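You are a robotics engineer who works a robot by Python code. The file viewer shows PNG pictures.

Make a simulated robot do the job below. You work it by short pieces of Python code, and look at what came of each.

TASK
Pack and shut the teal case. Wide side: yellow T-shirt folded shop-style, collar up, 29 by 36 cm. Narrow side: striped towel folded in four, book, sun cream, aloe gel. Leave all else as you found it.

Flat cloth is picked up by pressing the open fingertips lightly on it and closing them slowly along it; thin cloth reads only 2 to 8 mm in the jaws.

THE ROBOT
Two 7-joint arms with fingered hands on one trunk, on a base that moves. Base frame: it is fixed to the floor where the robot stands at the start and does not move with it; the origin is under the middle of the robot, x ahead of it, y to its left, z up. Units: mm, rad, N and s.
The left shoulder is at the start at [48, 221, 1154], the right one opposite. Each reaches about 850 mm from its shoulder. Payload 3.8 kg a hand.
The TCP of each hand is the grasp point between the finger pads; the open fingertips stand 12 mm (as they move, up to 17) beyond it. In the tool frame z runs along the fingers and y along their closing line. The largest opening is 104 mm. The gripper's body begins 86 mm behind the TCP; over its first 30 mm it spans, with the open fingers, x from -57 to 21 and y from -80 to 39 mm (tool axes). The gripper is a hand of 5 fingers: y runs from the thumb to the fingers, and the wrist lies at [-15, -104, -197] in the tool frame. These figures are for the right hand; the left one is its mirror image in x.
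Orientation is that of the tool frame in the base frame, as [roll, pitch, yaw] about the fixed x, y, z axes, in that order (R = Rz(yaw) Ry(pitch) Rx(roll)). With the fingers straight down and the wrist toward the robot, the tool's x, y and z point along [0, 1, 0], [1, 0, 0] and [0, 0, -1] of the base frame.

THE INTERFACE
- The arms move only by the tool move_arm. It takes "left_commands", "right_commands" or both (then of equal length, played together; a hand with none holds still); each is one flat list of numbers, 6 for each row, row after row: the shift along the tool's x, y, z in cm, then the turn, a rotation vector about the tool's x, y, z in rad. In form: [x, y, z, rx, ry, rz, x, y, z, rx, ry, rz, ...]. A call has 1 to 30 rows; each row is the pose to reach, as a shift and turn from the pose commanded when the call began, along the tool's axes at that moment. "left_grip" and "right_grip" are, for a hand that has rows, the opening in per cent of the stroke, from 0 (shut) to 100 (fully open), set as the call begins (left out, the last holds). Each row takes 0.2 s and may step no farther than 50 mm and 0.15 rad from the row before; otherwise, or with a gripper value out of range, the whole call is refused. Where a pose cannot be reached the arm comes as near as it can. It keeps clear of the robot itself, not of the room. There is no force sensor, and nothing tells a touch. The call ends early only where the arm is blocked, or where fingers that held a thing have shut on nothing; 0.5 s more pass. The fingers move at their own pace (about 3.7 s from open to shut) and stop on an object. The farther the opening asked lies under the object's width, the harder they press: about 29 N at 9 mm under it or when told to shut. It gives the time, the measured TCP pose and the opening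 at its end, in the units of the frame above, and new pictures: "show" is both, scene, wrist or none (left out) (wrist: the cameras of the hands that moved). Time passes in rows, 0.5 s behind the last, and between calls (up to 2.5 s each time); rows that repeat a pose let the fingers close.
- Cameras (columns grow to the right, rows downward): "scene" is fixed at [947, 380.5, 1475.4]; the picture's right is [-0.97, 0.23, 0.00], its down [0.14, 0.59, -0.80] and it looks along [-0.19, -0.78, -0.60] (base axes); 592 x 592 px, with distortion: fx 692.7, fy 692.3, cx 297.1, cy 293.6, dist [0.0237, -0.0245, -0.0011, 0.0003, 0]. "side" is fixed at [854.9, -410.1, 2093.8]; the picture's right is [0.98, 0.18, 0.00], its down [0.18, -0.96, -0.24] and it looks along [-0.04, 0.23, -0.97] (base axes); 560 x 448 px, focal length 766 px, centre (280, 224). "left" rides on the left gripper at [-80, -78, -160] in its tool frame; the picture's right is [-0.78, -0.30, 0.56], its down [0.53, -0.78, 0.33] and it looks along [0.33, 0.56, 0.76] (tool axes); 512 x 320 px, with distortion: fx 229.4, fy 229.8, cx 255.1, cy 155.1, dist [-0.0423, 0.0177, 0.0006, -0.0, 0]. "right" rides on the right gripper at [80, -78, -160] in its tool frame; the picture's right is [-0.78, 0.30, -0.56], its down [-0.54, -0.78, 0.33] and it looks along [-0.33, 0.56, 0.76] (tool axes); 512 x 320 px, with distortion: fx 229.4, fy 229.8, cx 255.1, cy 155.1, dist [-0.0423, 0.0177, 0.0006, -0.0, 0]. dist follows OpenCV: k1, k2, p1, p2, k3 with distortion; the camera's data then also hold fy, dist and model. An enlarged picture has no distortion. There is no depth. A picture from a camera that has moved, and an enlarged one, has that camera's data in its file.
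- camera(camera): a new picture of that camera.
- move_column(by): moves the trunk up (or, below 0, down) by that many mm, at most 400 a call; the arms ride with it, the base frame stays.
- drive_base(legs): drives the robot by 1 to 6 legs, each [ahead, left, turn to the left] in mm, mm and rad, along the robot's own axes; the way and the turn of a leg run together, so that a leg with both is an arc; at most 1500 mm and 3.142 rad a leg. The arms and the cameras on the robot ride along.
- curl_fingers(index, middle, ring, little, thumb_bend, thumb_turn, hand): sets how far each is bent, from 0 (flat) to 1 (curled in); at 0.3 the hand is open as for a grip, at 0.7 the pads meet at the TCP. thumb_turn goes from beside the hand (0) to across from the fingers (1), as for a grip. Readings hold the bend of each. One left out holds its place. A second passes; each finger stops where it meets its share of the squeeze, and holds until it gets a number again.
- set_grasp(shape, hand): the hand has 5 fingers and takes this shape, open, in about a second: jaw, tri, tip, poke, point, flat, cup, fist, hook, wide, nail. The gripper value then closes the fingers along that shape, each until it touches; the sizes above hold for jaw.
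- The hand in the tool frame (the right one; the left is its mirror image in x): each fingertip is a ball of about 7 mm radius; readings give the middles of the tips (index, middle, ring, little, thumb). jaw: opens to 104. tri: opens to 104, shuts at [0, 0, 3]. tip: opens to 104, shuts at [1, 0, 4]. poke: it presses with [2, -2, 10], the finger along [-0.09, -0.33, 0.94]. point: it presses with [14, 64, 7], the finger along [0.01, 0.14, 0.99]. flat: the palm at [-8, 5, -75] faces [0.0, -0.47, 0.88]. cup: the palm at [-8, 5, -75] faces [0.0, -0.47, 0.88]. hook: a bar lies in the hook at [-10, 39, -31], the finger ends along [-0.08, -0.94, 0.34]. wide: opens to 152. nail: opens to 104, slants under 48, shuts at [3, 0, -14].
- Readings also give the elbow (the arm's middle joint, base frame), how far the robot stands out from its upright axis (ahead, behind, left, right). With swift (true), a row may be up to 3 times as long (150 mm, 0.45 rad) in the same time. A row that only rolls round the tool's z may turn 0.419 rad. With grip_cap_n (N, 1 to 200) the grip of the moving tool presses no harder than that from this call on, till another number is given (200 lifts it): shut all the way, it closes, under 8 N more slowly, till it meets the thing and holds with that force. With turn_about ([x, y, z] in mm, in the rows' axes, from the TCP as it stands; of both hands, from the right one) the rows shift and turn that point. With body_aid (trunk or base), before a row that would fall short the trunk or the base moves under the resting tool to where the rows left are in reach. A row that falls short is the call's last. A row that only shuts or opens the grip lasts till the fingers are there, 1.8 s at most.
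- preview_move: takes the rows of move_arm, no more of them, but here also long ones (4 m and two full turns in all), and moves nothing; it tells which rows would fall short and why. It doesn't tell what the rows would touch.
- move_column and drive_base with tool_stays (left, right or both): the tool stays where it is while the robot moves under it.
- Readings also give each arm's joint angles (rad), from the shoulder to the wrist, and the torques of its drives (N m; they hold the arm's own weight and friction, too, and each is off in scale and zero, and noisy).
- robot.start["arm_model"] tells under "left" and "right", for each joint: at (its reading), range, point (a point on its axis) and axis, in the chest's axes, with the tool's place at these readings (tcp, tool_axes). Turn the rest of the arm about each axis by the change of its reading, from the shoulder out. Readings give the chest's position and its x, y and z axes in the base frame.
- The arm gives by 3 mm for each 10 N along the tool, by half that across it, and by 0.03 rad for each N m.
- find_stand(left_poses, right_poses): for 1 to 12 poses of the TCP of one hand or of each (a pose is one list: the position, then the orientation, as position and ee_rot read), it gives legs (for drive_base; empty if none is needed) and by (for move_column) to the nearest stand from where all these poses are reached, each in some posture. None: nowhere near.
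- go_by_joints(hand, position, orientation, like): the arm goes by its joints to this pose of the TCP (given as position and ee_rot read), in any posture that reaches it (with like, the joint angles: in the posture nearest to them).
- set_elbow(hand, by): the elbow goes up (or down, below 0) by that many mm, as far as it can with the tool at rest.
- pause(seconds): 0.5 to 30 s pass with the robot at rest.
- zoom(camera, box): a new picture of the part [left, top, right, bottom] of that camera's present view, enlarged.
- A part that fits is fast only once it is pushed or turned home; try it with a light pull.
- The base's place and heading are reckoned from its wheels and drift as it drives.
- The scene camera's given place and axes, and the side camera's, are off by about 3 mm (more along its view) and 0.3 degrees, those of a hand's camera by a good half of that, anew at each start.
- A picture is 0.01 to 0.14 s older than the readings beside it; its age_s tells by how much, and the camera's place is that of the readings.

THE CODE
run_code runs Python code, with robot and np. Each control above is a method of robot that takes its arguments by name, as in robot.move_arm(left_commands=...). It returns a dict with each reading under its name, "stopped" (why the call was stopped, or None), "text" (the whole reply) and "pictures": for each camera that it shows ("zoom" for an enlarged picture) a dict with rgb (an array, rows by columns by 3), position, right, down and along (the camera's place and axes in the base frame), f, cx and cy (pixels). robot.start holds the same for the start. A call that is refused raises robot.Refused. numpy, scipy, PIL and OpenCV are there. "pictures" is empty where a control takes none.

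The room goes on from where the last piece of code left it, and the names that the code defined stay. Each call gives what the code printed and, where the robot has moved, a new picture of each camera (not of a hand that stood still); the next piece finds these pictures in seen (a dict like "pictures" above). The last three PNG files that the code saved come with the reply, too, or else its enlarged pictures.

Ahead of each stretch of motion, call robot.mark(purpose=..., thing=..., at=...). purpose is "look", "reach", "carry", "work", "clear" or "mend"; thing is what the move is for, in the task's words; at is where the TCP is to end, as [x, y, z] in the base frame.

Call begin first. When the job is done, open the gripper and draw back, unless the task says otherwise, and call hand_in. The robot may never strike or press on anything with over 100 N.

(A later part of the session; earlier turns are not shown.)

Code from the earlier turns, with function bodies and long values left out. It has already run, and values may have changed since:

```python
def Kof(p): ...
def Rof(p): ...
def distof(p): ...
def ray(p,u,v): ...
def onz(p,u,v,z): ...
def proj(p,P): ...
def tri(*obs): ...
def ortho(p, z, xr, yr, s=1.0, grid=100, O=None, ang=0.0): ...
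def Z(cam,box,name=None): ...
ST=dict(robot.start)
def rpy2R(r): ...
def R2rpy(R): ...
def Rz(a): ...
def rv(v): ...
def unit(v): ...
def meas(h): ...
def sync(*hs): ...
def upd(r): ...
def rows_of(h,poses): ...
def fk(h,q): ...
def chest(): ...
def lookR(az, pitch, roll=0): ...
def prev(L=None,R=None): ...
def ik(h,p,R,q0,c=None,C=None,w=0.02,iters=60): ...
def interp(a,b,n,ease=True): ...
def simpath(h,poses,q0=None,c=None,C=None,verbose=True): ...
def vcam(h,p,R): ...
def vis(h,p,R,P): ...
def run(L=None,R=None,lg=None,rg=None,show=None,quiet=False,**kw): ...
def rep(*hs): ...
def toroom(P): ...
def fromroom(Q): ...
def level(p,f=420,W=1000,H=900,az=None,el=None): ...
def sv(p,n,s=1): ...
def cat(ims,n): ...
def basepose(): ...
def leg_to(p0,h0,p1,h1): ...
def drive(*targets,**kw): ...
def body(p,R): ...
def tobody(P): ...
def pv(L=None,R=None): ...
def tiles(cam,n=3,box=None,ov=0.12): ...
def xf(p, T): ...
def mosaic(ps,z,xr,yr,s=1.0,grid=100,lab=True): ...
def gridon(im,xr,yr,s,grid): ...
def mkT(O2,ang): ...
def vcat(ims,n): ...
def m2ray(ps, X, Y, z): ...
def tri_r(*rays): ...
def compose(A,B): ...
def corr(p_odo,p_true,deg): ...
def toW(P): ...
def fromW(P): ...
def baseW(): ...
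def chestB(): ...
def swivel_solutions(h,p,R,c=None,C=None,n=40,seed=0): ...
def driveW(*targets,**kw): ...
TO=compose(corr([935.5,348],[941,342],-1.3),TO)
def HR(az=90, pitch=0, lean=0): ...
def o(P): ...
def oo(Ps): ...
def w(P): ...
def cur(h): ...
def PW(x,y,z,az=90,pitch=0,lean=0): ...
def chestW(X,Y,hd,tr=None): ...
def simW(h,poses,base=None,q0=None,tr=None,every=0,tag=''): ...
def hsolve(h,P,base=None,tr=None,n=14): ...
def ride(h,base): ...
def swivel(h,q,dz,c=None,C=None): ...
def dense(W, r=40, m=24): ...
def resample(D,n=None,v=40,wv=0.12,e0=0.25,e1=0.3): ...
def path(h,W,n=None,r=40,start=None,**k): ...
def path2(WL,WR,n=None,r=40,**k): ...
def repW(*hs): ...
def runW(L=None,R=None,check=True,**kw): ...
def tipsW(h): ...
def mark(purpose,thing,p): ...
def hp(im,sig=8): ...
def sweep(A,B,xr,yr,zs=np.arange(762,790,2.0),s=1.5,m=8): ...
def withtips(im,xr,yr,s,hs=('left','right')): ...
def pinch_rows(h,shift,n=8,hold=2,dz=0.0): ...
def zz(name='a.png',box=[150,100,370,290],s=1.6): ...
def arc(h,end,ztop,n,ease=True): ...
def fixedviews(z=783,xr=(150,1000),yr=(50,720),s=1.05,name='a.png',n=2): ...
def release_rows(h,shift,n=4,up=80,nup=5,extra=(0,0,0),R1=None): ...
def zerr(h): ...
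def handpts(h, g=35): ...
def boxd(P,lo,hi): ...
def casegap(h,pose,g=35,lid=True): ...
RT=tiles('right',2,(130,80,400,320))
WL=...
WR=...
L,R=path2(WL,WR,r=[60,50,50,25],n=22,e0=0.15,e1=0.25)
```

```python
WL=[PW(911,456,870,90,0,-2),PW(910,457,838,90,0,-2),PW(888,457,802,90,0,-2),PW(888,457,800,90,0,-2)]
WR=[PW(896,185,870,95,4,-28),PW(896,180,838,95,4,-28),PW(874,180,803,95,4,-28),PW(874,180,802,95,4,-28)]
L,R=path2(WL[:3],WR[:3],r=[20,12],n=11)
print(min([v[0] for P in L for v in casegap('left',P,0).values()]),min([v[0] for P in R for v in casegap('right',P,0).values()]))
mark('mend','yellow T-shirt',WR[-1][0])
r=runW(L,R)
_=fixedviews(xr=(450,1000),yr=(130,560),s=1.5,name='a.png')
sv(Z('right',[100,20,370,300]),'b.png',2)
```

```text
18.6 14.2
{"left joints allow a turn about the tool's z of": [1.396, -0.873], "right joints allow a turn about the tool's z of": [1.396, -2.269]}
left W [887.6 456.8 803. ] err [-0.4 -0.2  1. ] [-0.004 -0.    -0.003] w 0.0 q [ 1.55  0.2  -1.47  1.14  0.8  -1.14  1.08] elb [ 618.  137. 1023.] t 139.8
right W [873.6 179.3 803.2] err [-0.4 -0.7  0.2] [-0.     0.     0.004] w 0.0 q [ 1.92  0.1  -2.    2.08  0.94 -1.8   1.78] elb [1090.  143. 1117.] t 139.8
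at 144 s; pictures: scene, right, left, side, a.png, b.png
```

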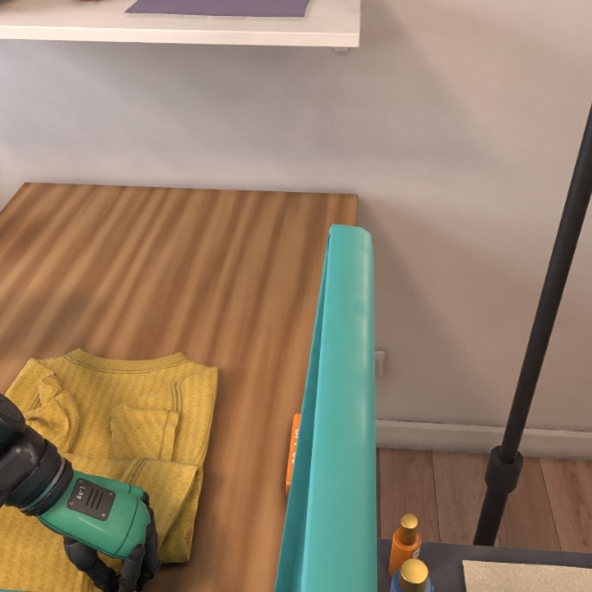

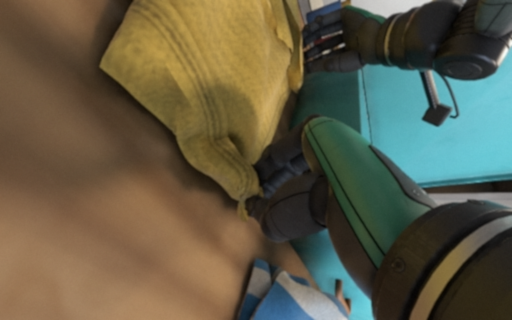

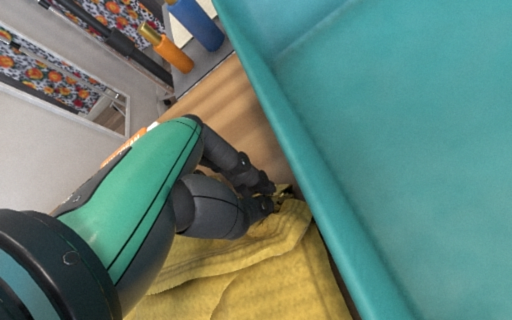

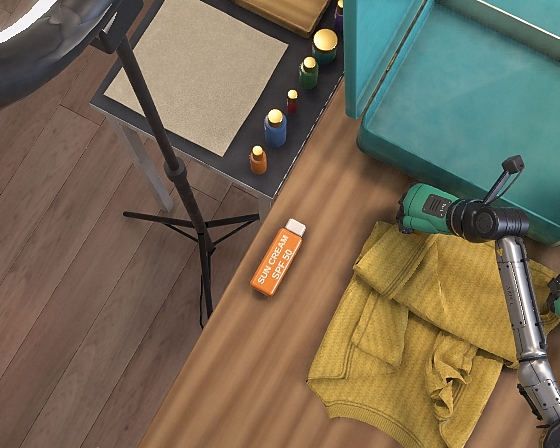

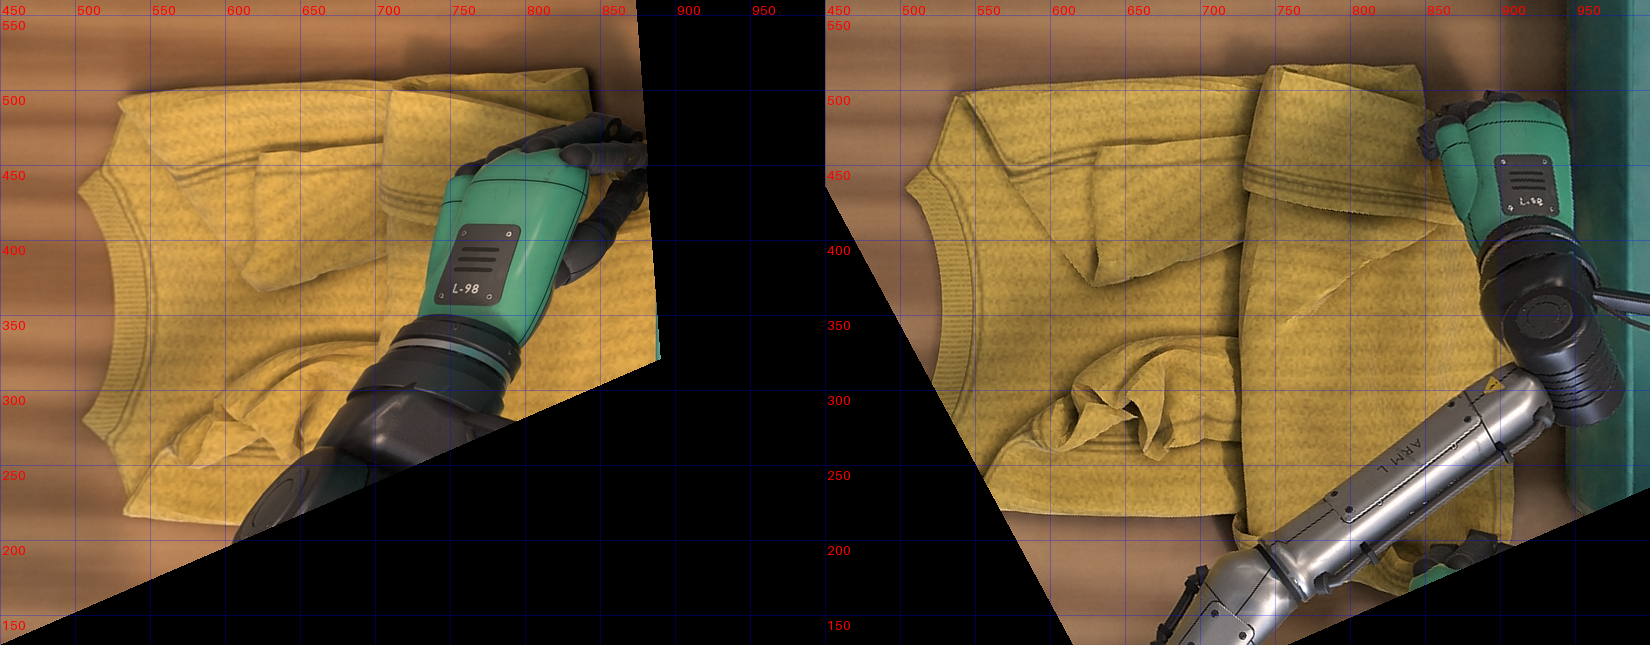

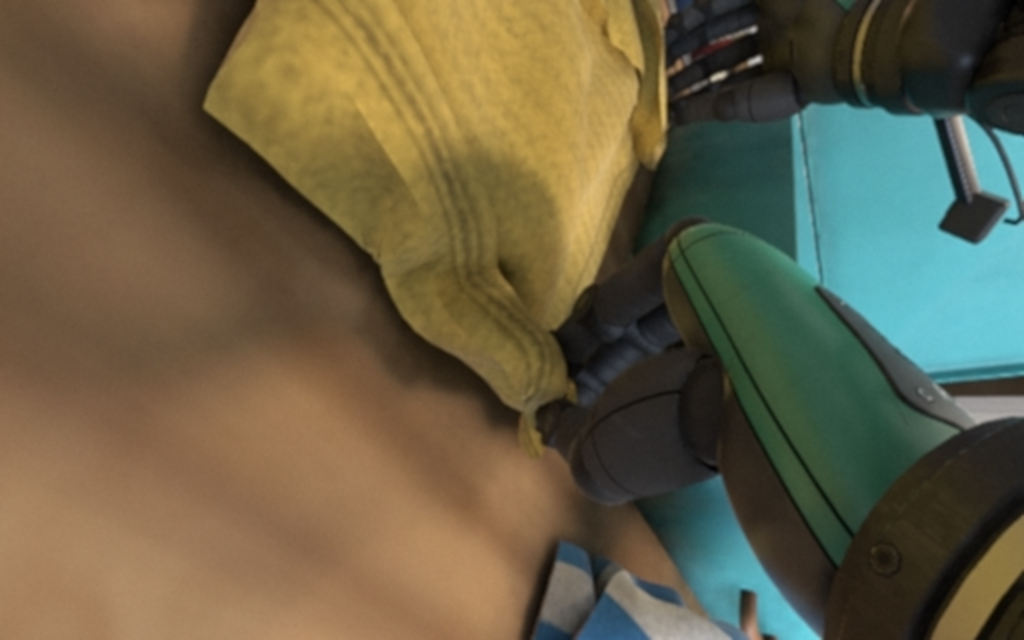

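```python
R=arc('right',PW(878,278,806,95,2,-28),846,8)
r=runW(R=R)
L=release_rows('left',0,4,0,1)[:4]; R=release_rows('right',4,4,0,1)[:4]
L+=path('left',[(L[-1][0]+[0,0,60],L[-1][1]),PW(850,470,915,45,0,0)],n=9,start=L[-1]); R+=path('right',[(R[-1][0]+[0,0,60],R[-1][1]),PW(865,215,915,140,0,-5)],n=9,start=R[-1])
print(min([v[0] for P in L for v in casegap('left',P,30).values()]),min([v[0] for P in R for v in casegap('right',P,30).values()]))
r=runW(L,R,lg=28,rg=28)
_=fixedviews(xr=(450,1000),yr=(130,560),s=1.5,name='a.png')
LT=tiles('left',2,(130,0,512,320)); RT=tiles('right',2,(0,0,380,320))
cat([mosaic([xf(p,TO) for p in LT],786,(650,1000),(130,560),2,50),mosaic([xf(p,TO) for p in RT],786,(650,1000),(130,560),2,50)],'b.png')
```

```text
{"right joints allow a turn about the tool's z of": [1.396, -1.396]}
right W [877.5 277.6 806.5] err [-0.5 -0.4  0.5] [0.002 0.002 0.003] w 0.0 q [ 1.92  0.16 -2.01  1.81  0.92 -1.59  1.51] elb [1108.  141. 1121.] t 146.3
36.6 27.2
{"left joints allow a turn about the tool's z of": [0.524, -1.745], "right joints allow a turn about the tool's z of": [2.967, -3.491]}
left W [849.7 469.7 915. ] err [-0.3 -0.3  0. ] [-0.003  0.003 -0.   ] w 29.8 q [ 1.65  0.31 -1.24  1.04  1.38 -1.11 -0.11] elb [ 583.  137. 1062.] t 149.4
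right W [864.5 214.4 915.8] err [-0.5 -0.6  0.8] [ 0.005  0.003 -0.002] w 28.6 q [ 2.05  0.74 -1.75  2.22  1.24 -0.98  0.74] elb [1264.   78. 1146.] t 149.4
at 149 s; pictures: scene, right, left, side, a.png, b.png
```

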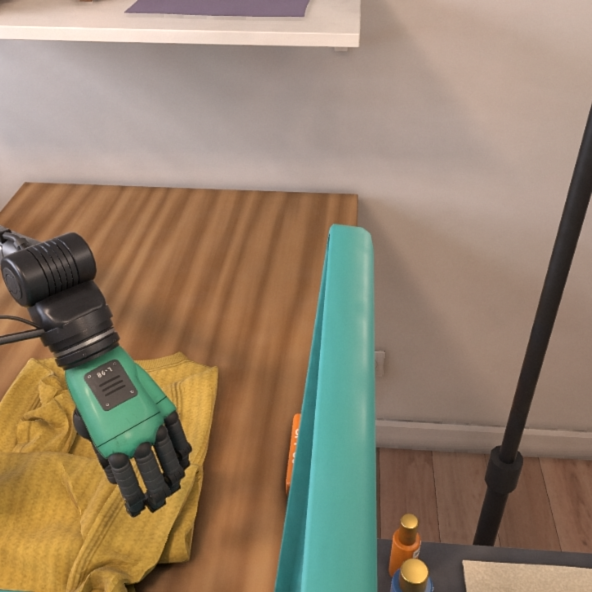

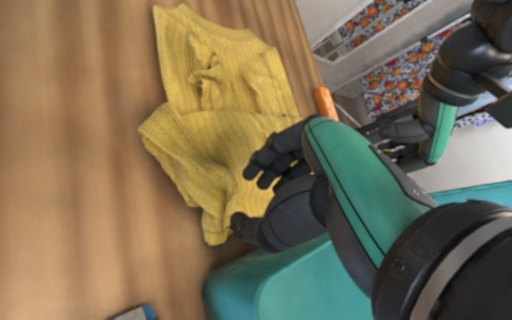

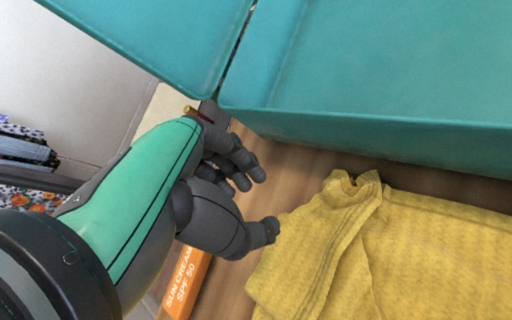

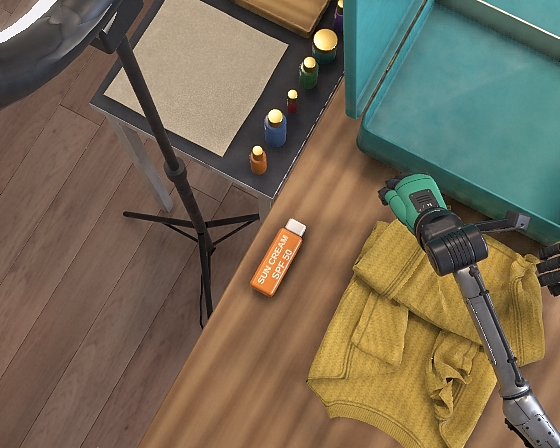

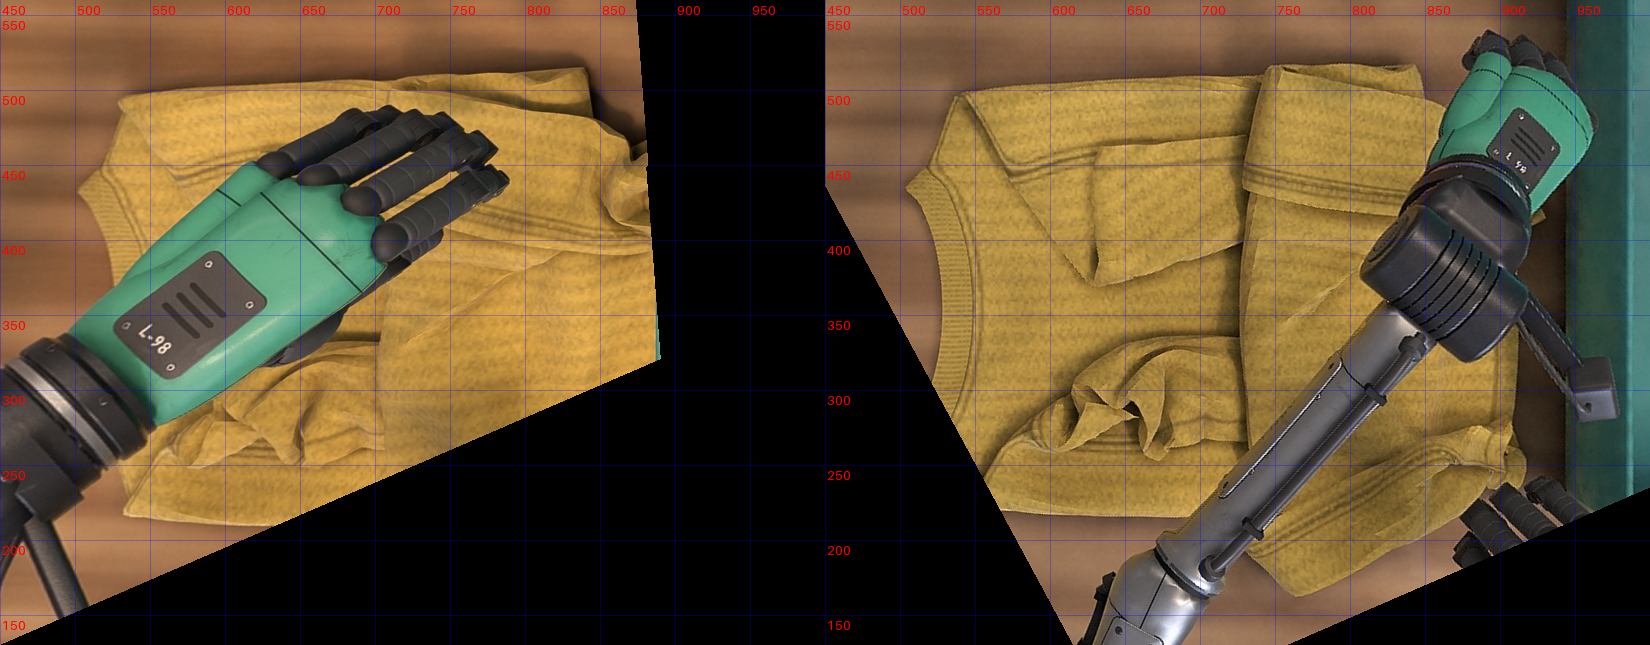

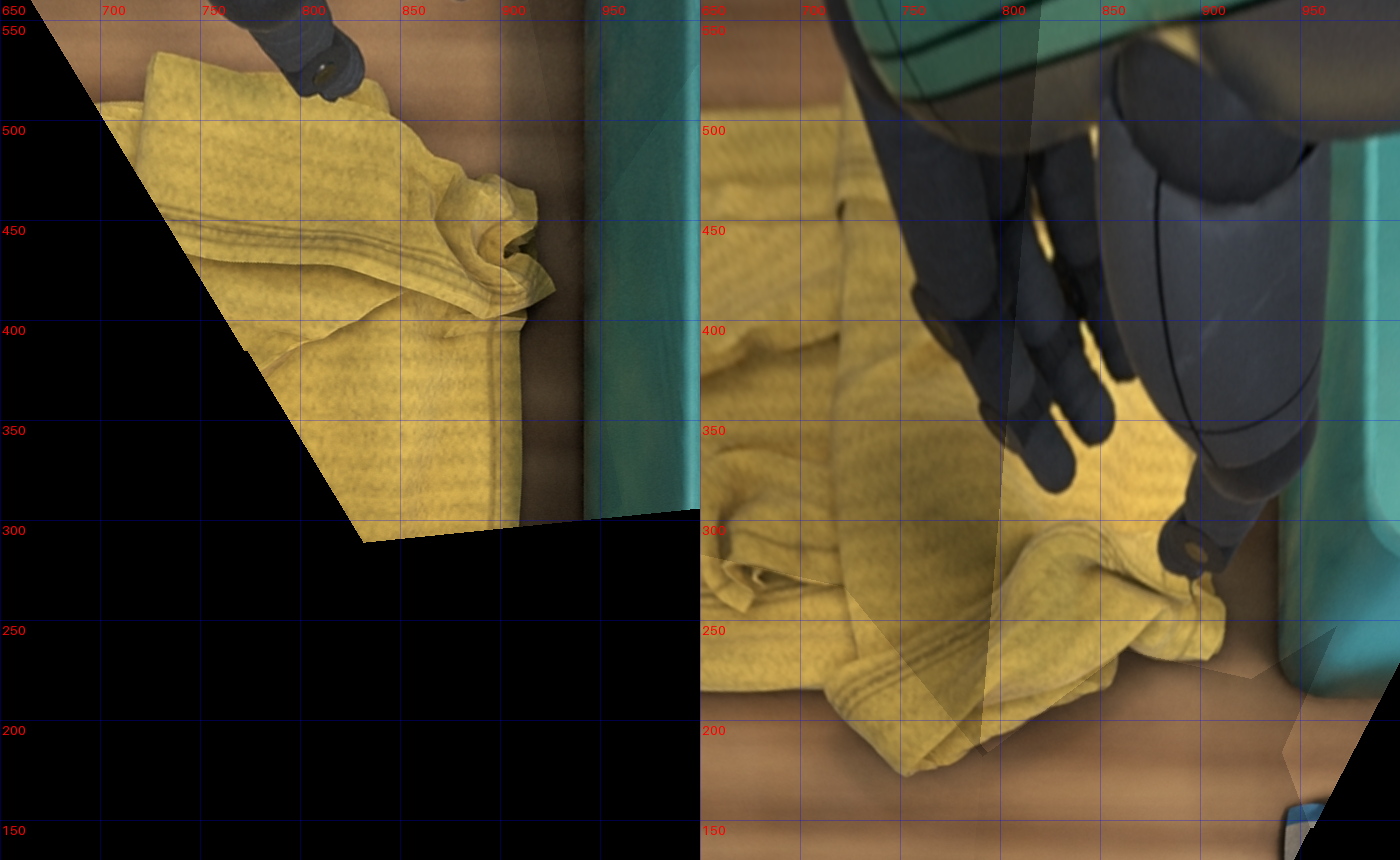

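```python
GL=PW(890,453,789,12,0,0); GR=PW(884,247,789,163,-2,0)
print(casegap('left',GL,25),casegap('right',GR,25))
HL=(GL[0]+[-4,0,32],GL[1]); HRr=(GR[0]+[-4,0,32],GR[1])
L,R=path2([HL],[HRr])
s=simW('left',L);s2=simW('right',R)
simW('left',interp(HL,PW(900,466,1085,25,5,0),5)+interp(PW(900,466,1085,25,5,0),PW(560,468,815,38,0,8),8),q0=s[-1][0],every=4,tag='later')
simW('right',interp(HRr,PW(900,243,1085,160,-10,0),5)+interp(PW(900,243,1085,160,-10,0),PW(560,243,815,165,0,5),8),q0=s2[-1][0],every=4,tag='later')
mark('reach','yellow T-shirt',GR[0])
r=runW(L,R,lg=24,rg=24)
LT=tiles('left',2,(200,0,512,320)); RT=tiles('right',2,(0,0,312,320))
cat([withtips(mosaic([xf(p,TO) for p in LT],787,(780,980),(350,550),3.6,50),(780,980),(350,550),3.6),withtips(mosaic([xf(p,TO) for p in RT],787,(780,980),(140,340),3.6,50),(780,980),(140,340),3.6)],'a.png')
print(tipsW('left'),tipsW('right'))
```

```text
{'L': (3.4, 2)} {'L': (-2.0, 19), 'F': (7.9, 19)}
 left 6 tcp [886. 453. 821.] q [ 1.55  0.03 -1.16  0.53  1.64 -1.19 -1.02] err 0.0 elb [ 663.  139. 1033.] wr [ 781.  446. 1018.]
 right 6 tcp [880. 247. 821.] q [ 1.83  0.74 -1.82  1.93  1.6  -0.75 -0.12] err 0.2 elb [1263.   85. 1093.] wr [ 978.  233. 1022.]
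later left 3 tcp [ 898.  464. 1045.] q [ 1.89  0.03 -1.1   0.54  1.65 -1.34 -0.67] err 0.3 elb [ 663.  140. 1135.] wr [ 783.  431. 1234.]
later left 7 tcp [782. 467. 992.] q [ 1.72  0.42 -1.12  1.    1.6  -1.27 -0.55] err 0.3 elb [ 550.  129. 1086.] wr [ 680.  415. 1183.]
later left 11 tcp [589. 468. 838.] q [ 1.43  0.77 -1.11  1.07  1.61 -1.07 -0.82] err 0.3 elb [ 462.   71. 1023.] wr [ 510.  396. 1035.]
later left 12 tcp [560. 468. 815.] q [ 1.4   0.78 -1.1   1.02  1.63 -1.04 -0.89] err 0.3 elb [ 458.   66. 1017.] wr [ 486.  394. 1012.]
later right 3 tcp [ 897.  244. 1045.] q [ 2.2   0.69 -1.58  1.8   1.99 -1.26 -0.1 ] err 0.1 elb [1251.   74. 1188.] wr [ 971.  233. 1256.]
later right 7 tcp [782. 243. 992.] q [ 2.12  0.39 -1.64  1.68  1.9  -1.07  0.03] err 0.1 elb [1172.  117. 1180.] wr [ 866.  238. 1199.]
later right 11 tcp [589. 243. 838.] q [ 1.79 -0.21 -1.76  1.1   1.76 -0.77 -0.02] err 0.1 elb [ 999.  130. 1086.] wr [ 695.  246. 1035.]
later right 12 tcp [560. 243. 815.] q [ 1.72 -0.33 -1.76  0.92  1.78 -0.76 -0.11] err 0.1 elb [ 967.  117. 1066.] wr [ 669.  247. 1010.]
{"left joints allow a turn about the tool's z of": [0.0, -2.269], "right joints allow a turn about the tool's z of": [2.967, -2.967]}
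left W [885.3 452.9 821.2] err [-0.7 -0.1  0.2] [ 0.    -0.002  0.001] w 24.1 q [ 1.54  0.05 -1.13  0.56  1.62 -1.2  -1.  ] elb [ 659.  139. 1030.] t 151.7
right W [879.2 246.8 821.7] err [-0.8 -0.2  0.7] [0.003 0.002 0.   ] w 24.7 q [ 1.84  0.73 -1.83  1.93  1.6  -0.74 -0.12] elb [1263.   86. 1095.] t 151.7
[[904.6 451.  817.7]
 [903.1 467.7 817.3]
 [898.9 484.2 820.6]
 [897.6 499.7 833.8]
 [865.7 449.9 818.8]] [[860.2 246.9 817.7]
 [863.3 262.9 817. ]
 [867.1 278.5 821.4]
 [870.3 294.3 833.1]
 [899.  240.7 818. ]]
at 152 s; pictures: scene, right, left, side, a.png
```

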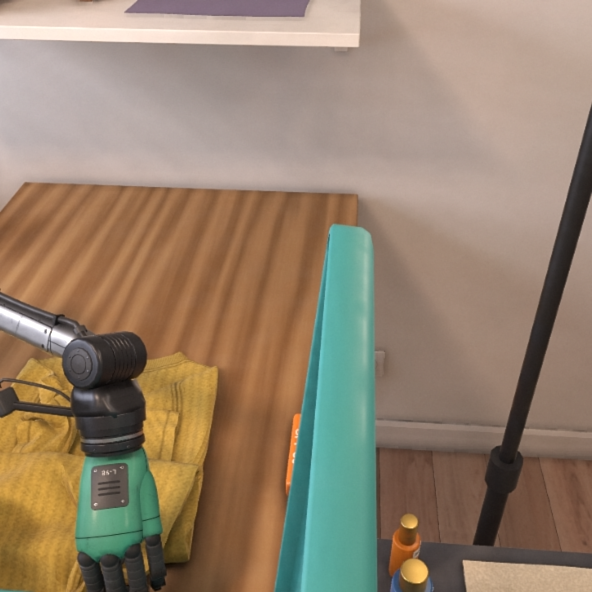

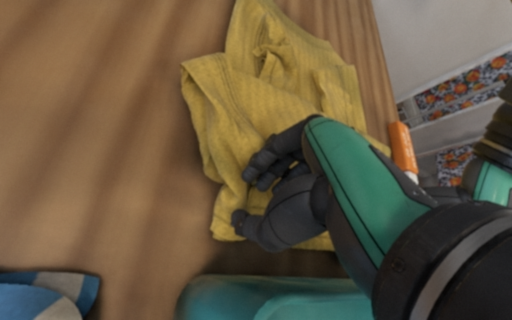

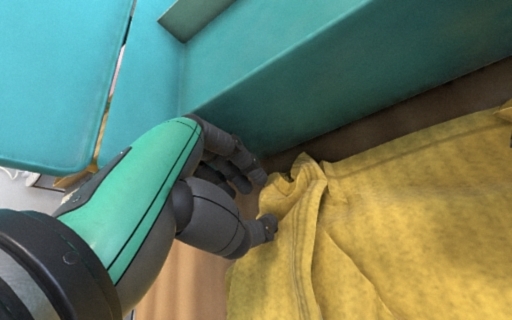

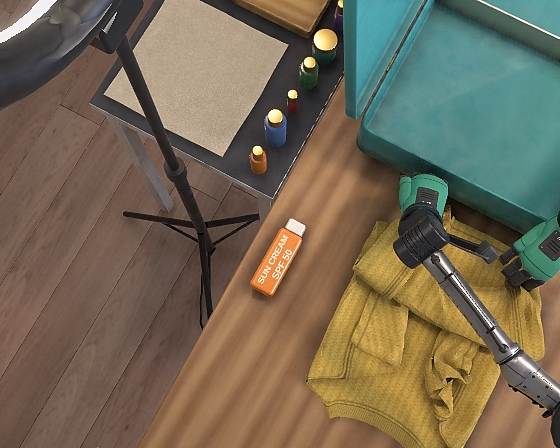

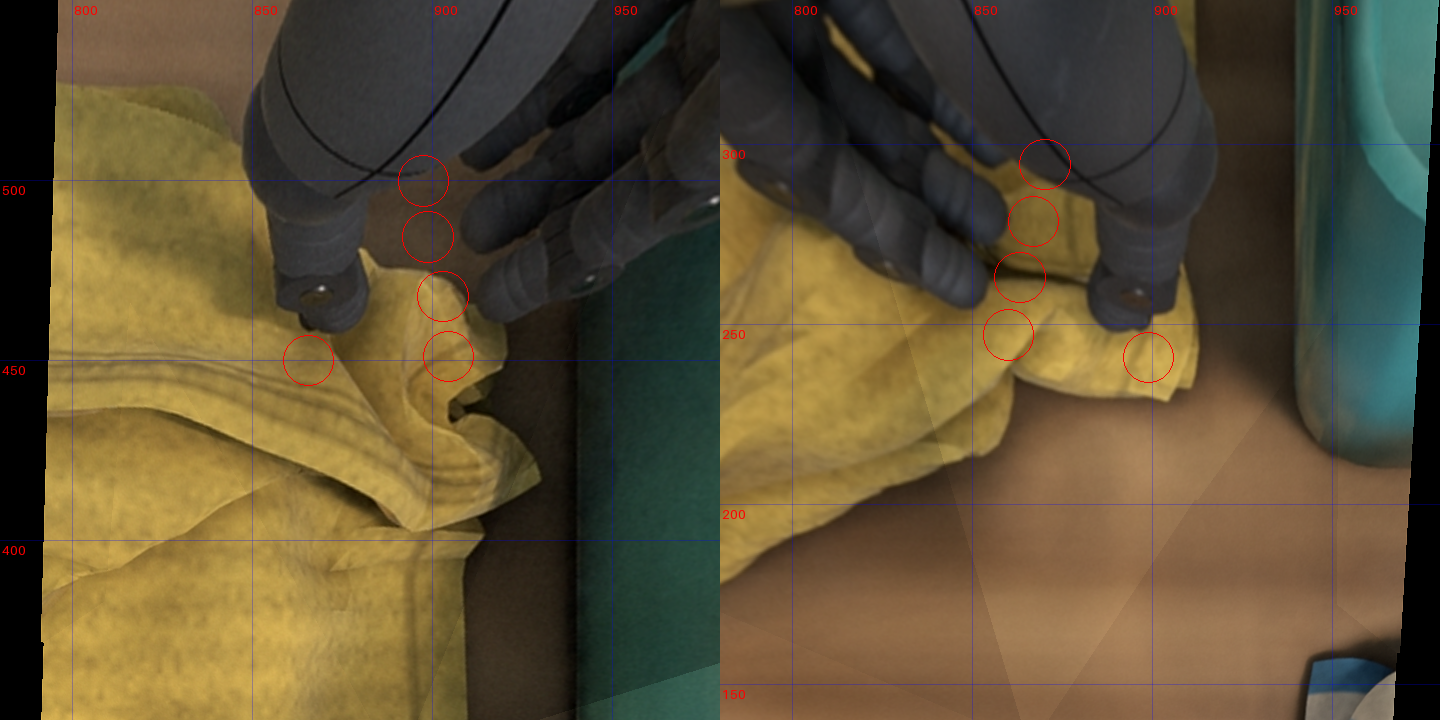

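```python
GL=PW(890,454,788,12,0,0); GR=PW(882,246,788,163,-4.5,0)
L,R=path2([GL],[GR],n=6)
r=runW(L,R,check=False)
print(tipsW('left')[[0,1,4]],tipsW('right')[[0,1,4]])
assert 1.5<zerr('left')<12 and 1.5<zerr('right')<12
mark('work','yellow T-shirt',(560,243,815))
L=pinch_rows('left',0,5,2,0); R=pinch_rows('right',-3,5,2,0)
r=runW(L,R,lg=0,rg=0,check=False)
print(tipsW('left')[[0,1,4]],tipsW('right')[[0,1,4]])
pl,Rl=cur('left');pr,Rr=cur('right')
L,R=path2([(pl+[-8,8,75],Rl)],[(pr+[-8,-3,75],Rr)],n=5)
r=runW(L,R,check=False)
zz('a.png',[150,60,450,320],1.7)
```

```text
{"left joints allow a turn about the tool's z of": [0.0, -2.269], "right joints allow a turn about the tool's z of": [2.967, -2.269]}
left W [888.4 453.7 794.5] err [-1.6 -0.3  6.5] [0.004 0.001 0.002] w 25.5 q [ 1.52 -0.02 -1.12  0.41  1.61 -1.17 -1.1 ] elb [ 681.  137. 1026.] t 153.4
right W [879.5 245.4 794.7] err [-2.5 -0.6  6.7] [0.008 0.015 0.   ] w 26.1 q [ 1.8   0.7  -1.85  1.89  1.56 -0.73 -0.11] elb [1256.   91. 1084.] t 153.4
[[907.7 451.8 791. ]
 [906.1 468.6 790.6]
 [867.1 450.4 792. ]] [[859.2 245.3 790.2]
 [865.7 260.8 790.3]
 [899.4 239.3 791.6]]
{"left joints allow a turn about the tool's z of": [0.0, -2.269], "right joints allow a turn about the tool's z of": [2.967, -2.443]}
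left W [888.3 454.2 794.3] err [-1.7  0.2  6.3] [ 0.002 -0.001  0.002] w 0.0 q [ 1.52 -0.02 -1.11  0.41  1.61 -1.17 -1.1 ] elb [ 681.  137. 1026.] t 156.5
right W [882.  244.5 793.8] err [-2.9 -0.6  5.8] [0.009 0.007 0.002] w 0.0 q [ 1.8   0.7  -1.86  1.9   1.55 -0.74 -0.11] elb [1257.   90. 1084.] t 156.5
[[892.1 449.3 790.5]
 [885.2 466.9 789.9]
 [873.6 451.5 791.2]] [[871.2 244.6 789.9]
 [880.7 255.1 789.3]
 [886.5 243.5 790.9]]
{"left joints allow a turn about the tool's z of": [0.0, -2.269], "right joints allow a turn about the tool's z of": [2.967, -2.443]}
left W [881.4 461.5 862.8] err [-0.6 -0.5 -0.2] [ 0.    -0.002  0.003] w 0.0 q [ 1.63  0.02 -1.16  0.47  1.68 -1.25 -1.02] elb [ 668.  142. 1057.] t 158.9
right W [876.3 241.7 863.6] err [-0.6 -0.4  0.6] [ 0.002 -0.001 -0.002] w 0.0 q [ 1.92  0.71 -1.78  1.95  1.67 -0.86 -0.08] elb [1258.   88. 1116.] t 158.9
at 159 s; pictures: scene, right, left, side, a.png
```

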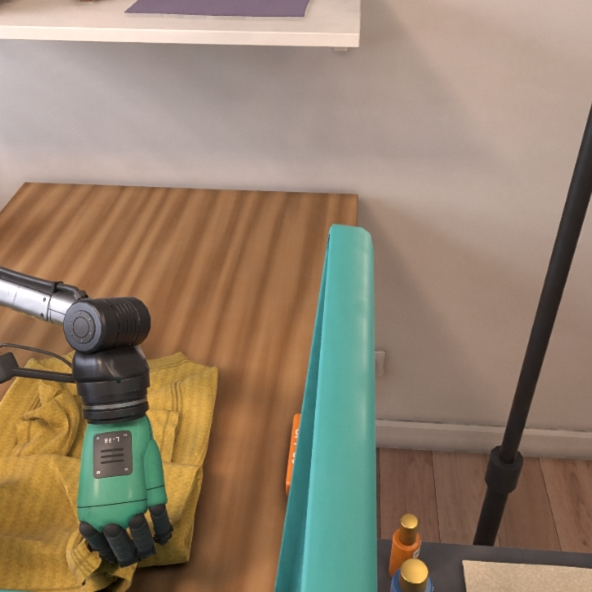

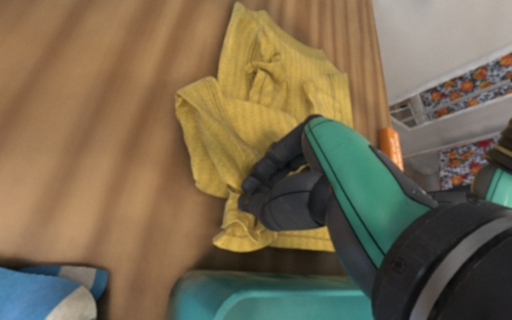

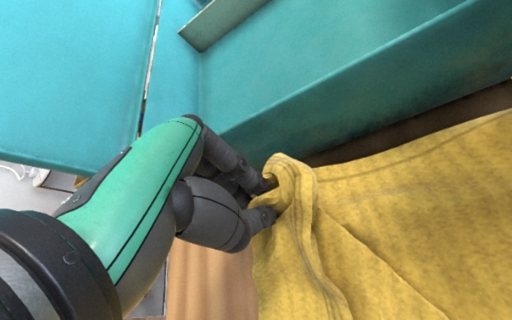

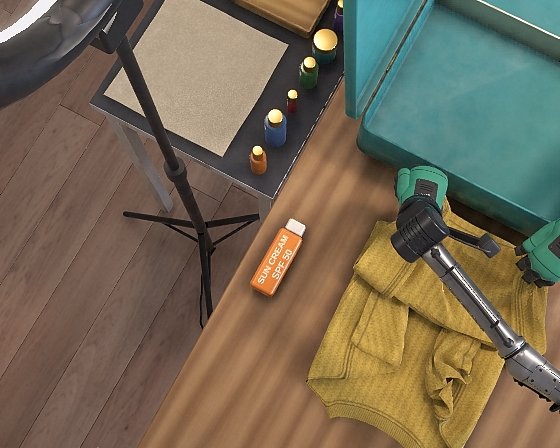

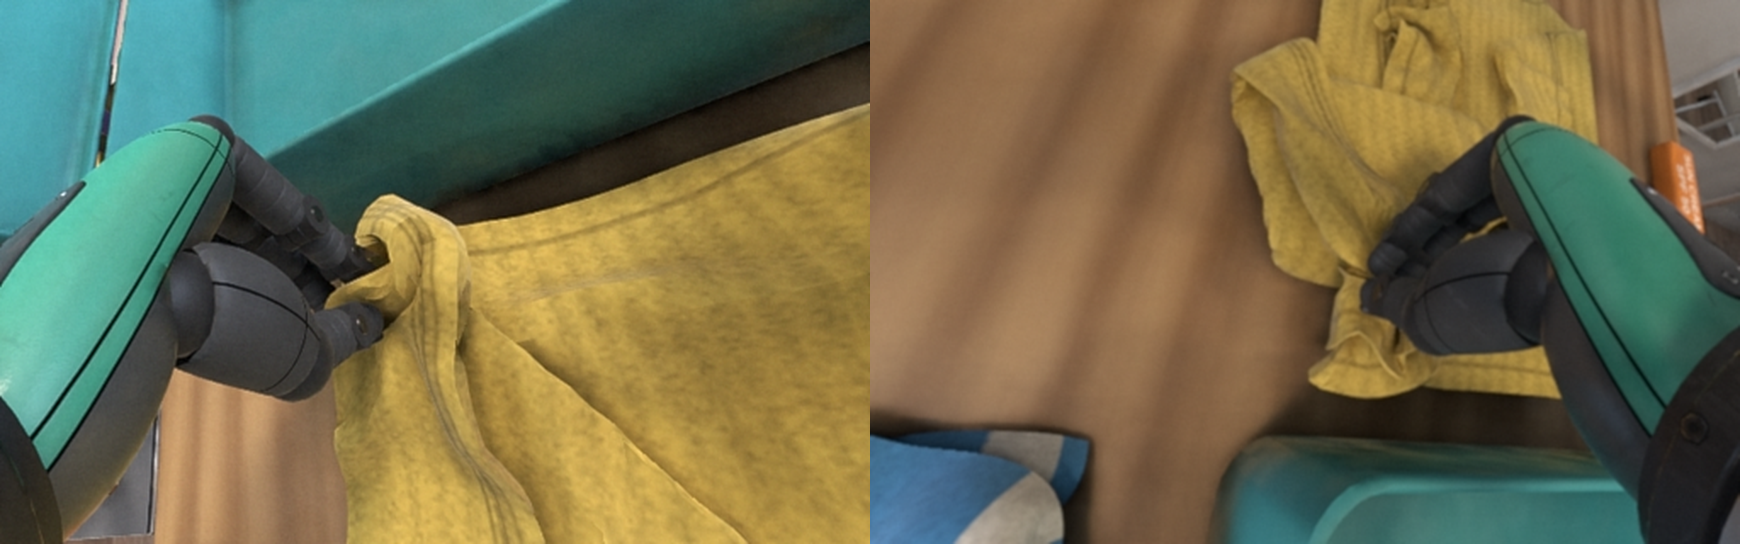

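```python
sv(Z('right',[190,160,310,265]),'a.png',2)
sv(Z('side',[490,220,560,330]),'b.png',1.5)
sv(Z('left',[400,60,512,200]),'c.png',2)
print(ST['right_fingertips'])
```

```text
[[3.1, 10.6, 3.1], [-11.2, 5.4, 4.7], [-27.1, 0.8, 0.1], [-43.2, 3.4, -12.1], [-0.3, -4.4, 3.2]]
at 159 s; pictures: a.png, b.png, c.png
```

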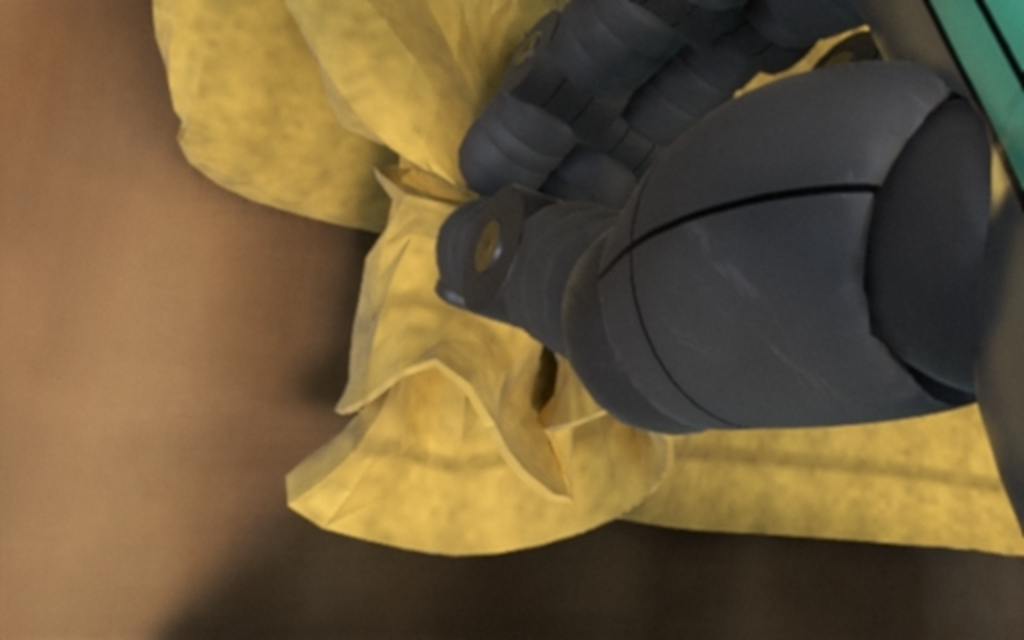

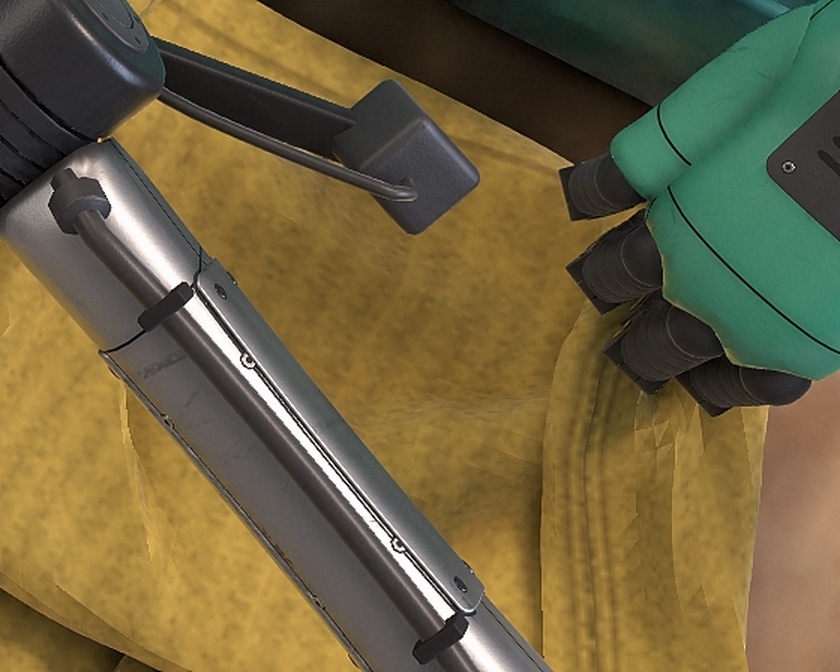

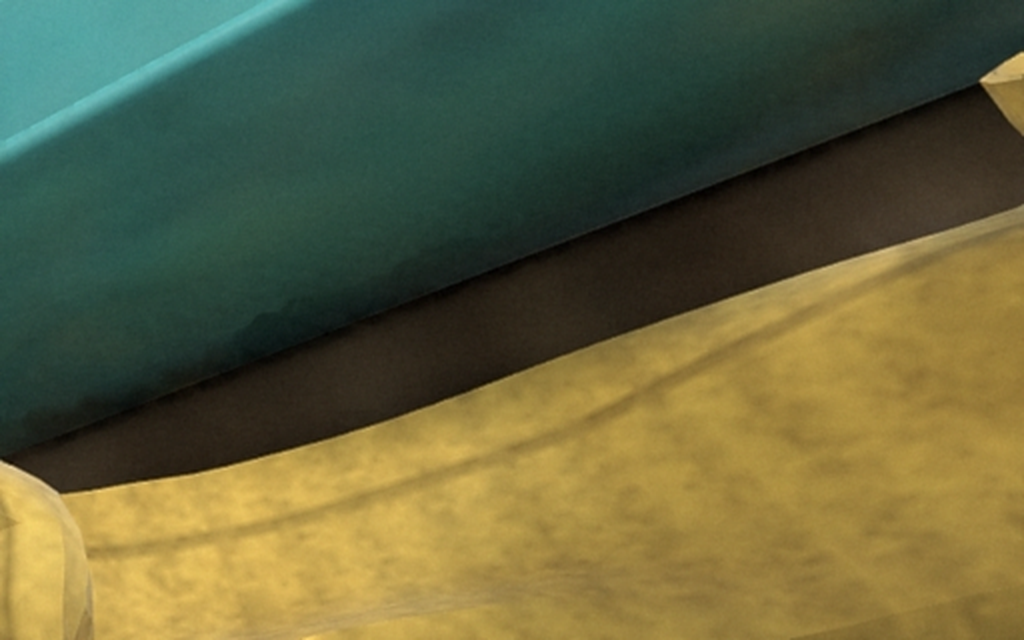

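```python
WL=[PW(885,468,960,28,5,0),PW(962,471,1092,45,14,0)]; WR=[PW(882,242,960,160,-4,0),PW(958,243,1092,155,-6,0)]
L,R=path2(WL,WR,r=60,n=10)
r=runW(L,R)
_=fixedviews(xr=(450,1100),yr=(130,560),s=1.3,name='a.png')
zz('b.png',[150,60,512,320],1.7)
```

```text
{"left joints allow a turn about the tool's z of": [0.349, -1.396], "right joints allow a turn about the tool's z of": [3.142, -1.571]}
left W [ 961.7  471.1 1092.4] err [-0.3  0.1  0.4] [ 0.004 -0.003  0.001] w 0.0 q [ 1.92  0.1  -1.2   0.89  1.42 -1.06  0.01] elb [ 646.  141. 1139.] t 161.5
right W [ 958.1  242.7 1092.2] err [ 0.1 -0.3  0.2] [0.001 0.003 0.001] w 0.0 q [ 2.26  0.86 -1.52  1.82  2.04 -1.34 -0.1 ] elb [1291.   38. 1188.] t 161.5
at 167 s; pictures: scene, right, left, side, a.png, b.png
```

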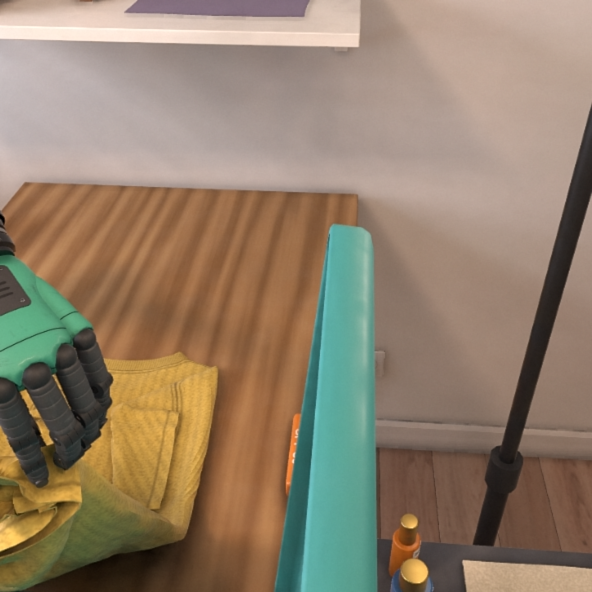

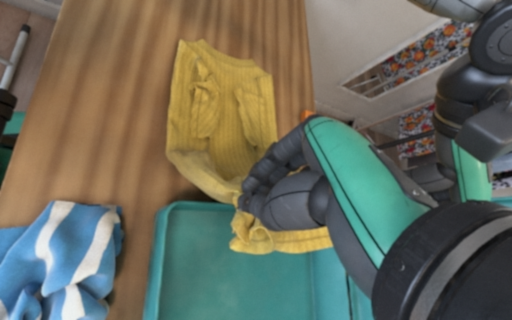

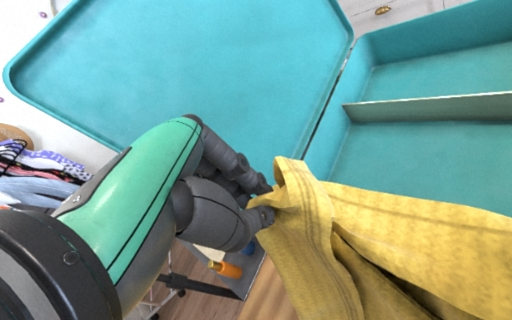

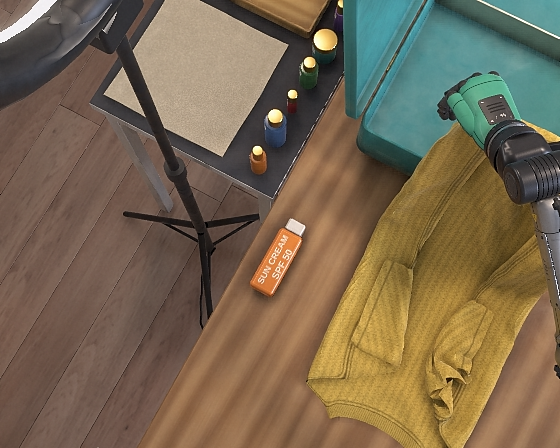

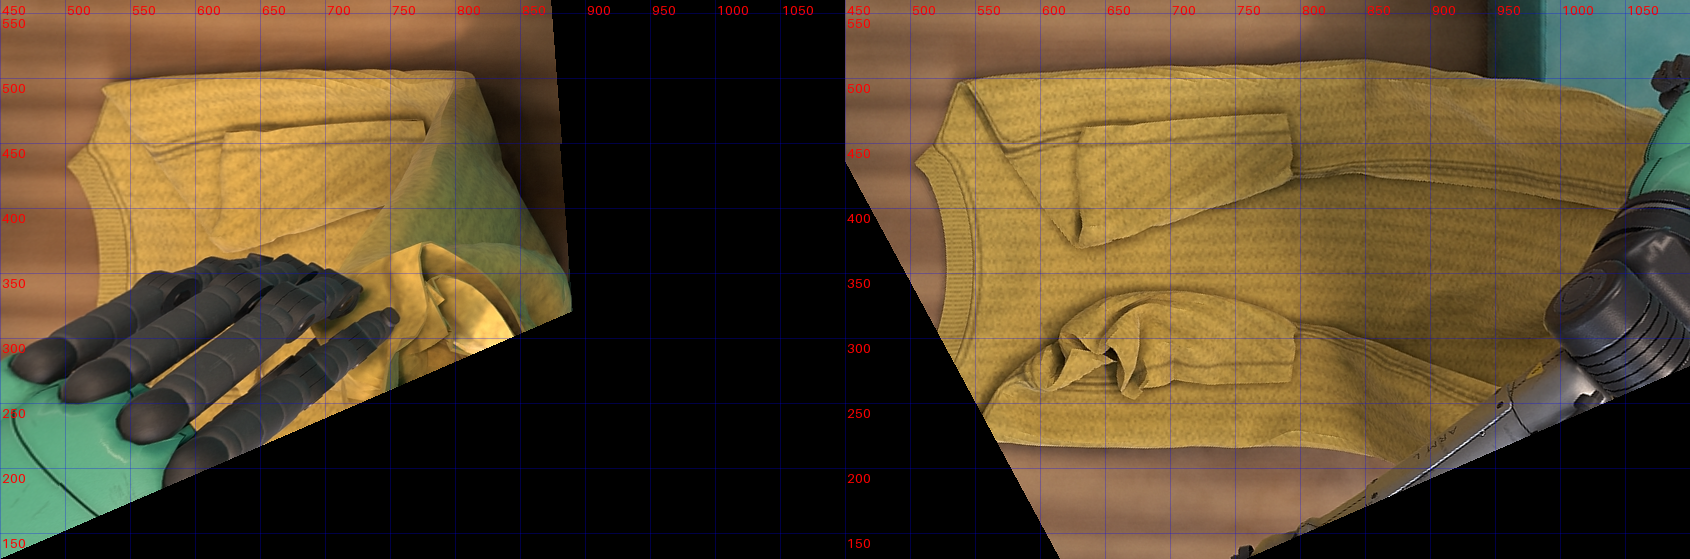

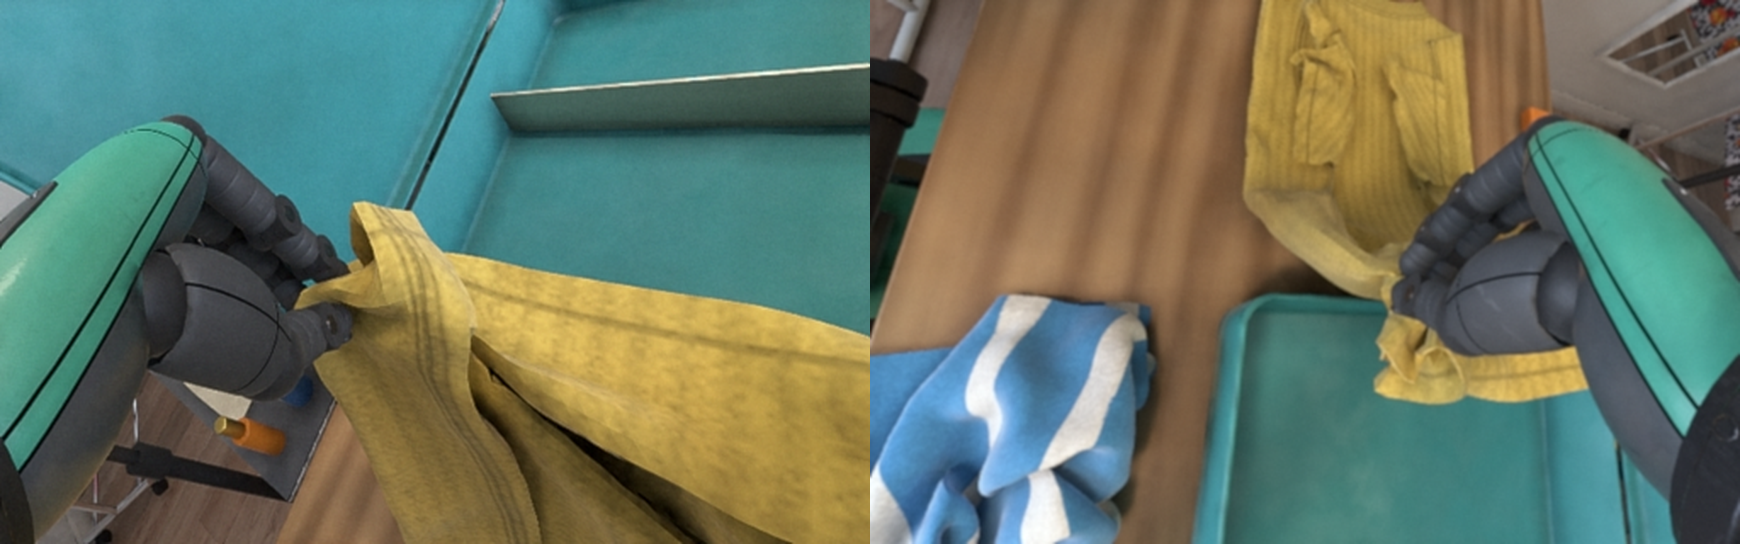

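```python
WL=[PW(915,471,1045,42,12,0),PW(850,471,1040,40,10,0),PW(750,471,1012,38,10,0),PW(660,471,930,36,12,0),PW(606,471,838,35,15,0)]
WR=[PW(912,244,1045,158,-6,0),PW(850,245,1040,160,-6,0),PW(750,246,1012,163,-5,0),PW(660,247,930,166,-4,0),PW(606,247,838,168,-4,0)]
L,R=path2(WL,WR,r=[25,40,60,60],n=17,e0=0.15)
simW('left',L);simW('right',R)
mark('work','yellow T-shirt',WR[-1][0])
r=runW(L,R)
_=fixedviews(xr=(450,1000),yr=(130,560),s=1.5,name='a.png')
```

```text
left 16 tcp [606. 471. 838.] q [ 1.33  0.74 -0.96  0.96  1.89 -1.05 -1.05] err 0.3 elb [ 466.   67. 1002.] wr [ 473.  396. 1001.]
 right 16 tcp [606. 247. 838.] q [ 1.83 -0.19 -1.78  1.14  1.74 -0.82 -0.07] err 0.2 elb [1003.  132. 1096.] wr [ 698.  243. 1042.]
{"left joints allow a turn about the tool's z of": [0.349, -2.967], "right joints allow a turn about the tool's z of": [1.222, -0.524]}
left W [605.1 470.8 839.1] err [-0.9 -0.2  1.1] [-0.     0.004 -0.003] w 0.0 q [ 1.32  0.75 -0.94  0.96  1.87 -1.07 -1.05] elb [ 466.   67. 1001.] t 171.3
right W [605.7 246.8 838.5] err [-0.3 -0.2  0.5] [ 0.002 -0.    -0.   ] w 0.0 q [ 1.72 -0.18 -1.64  1.13  1.57 -0.92 -0.05] elb [1007.  131. 1069.] t 171.3
at 176 s; pictures: scene, right, left, side, a.png
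```

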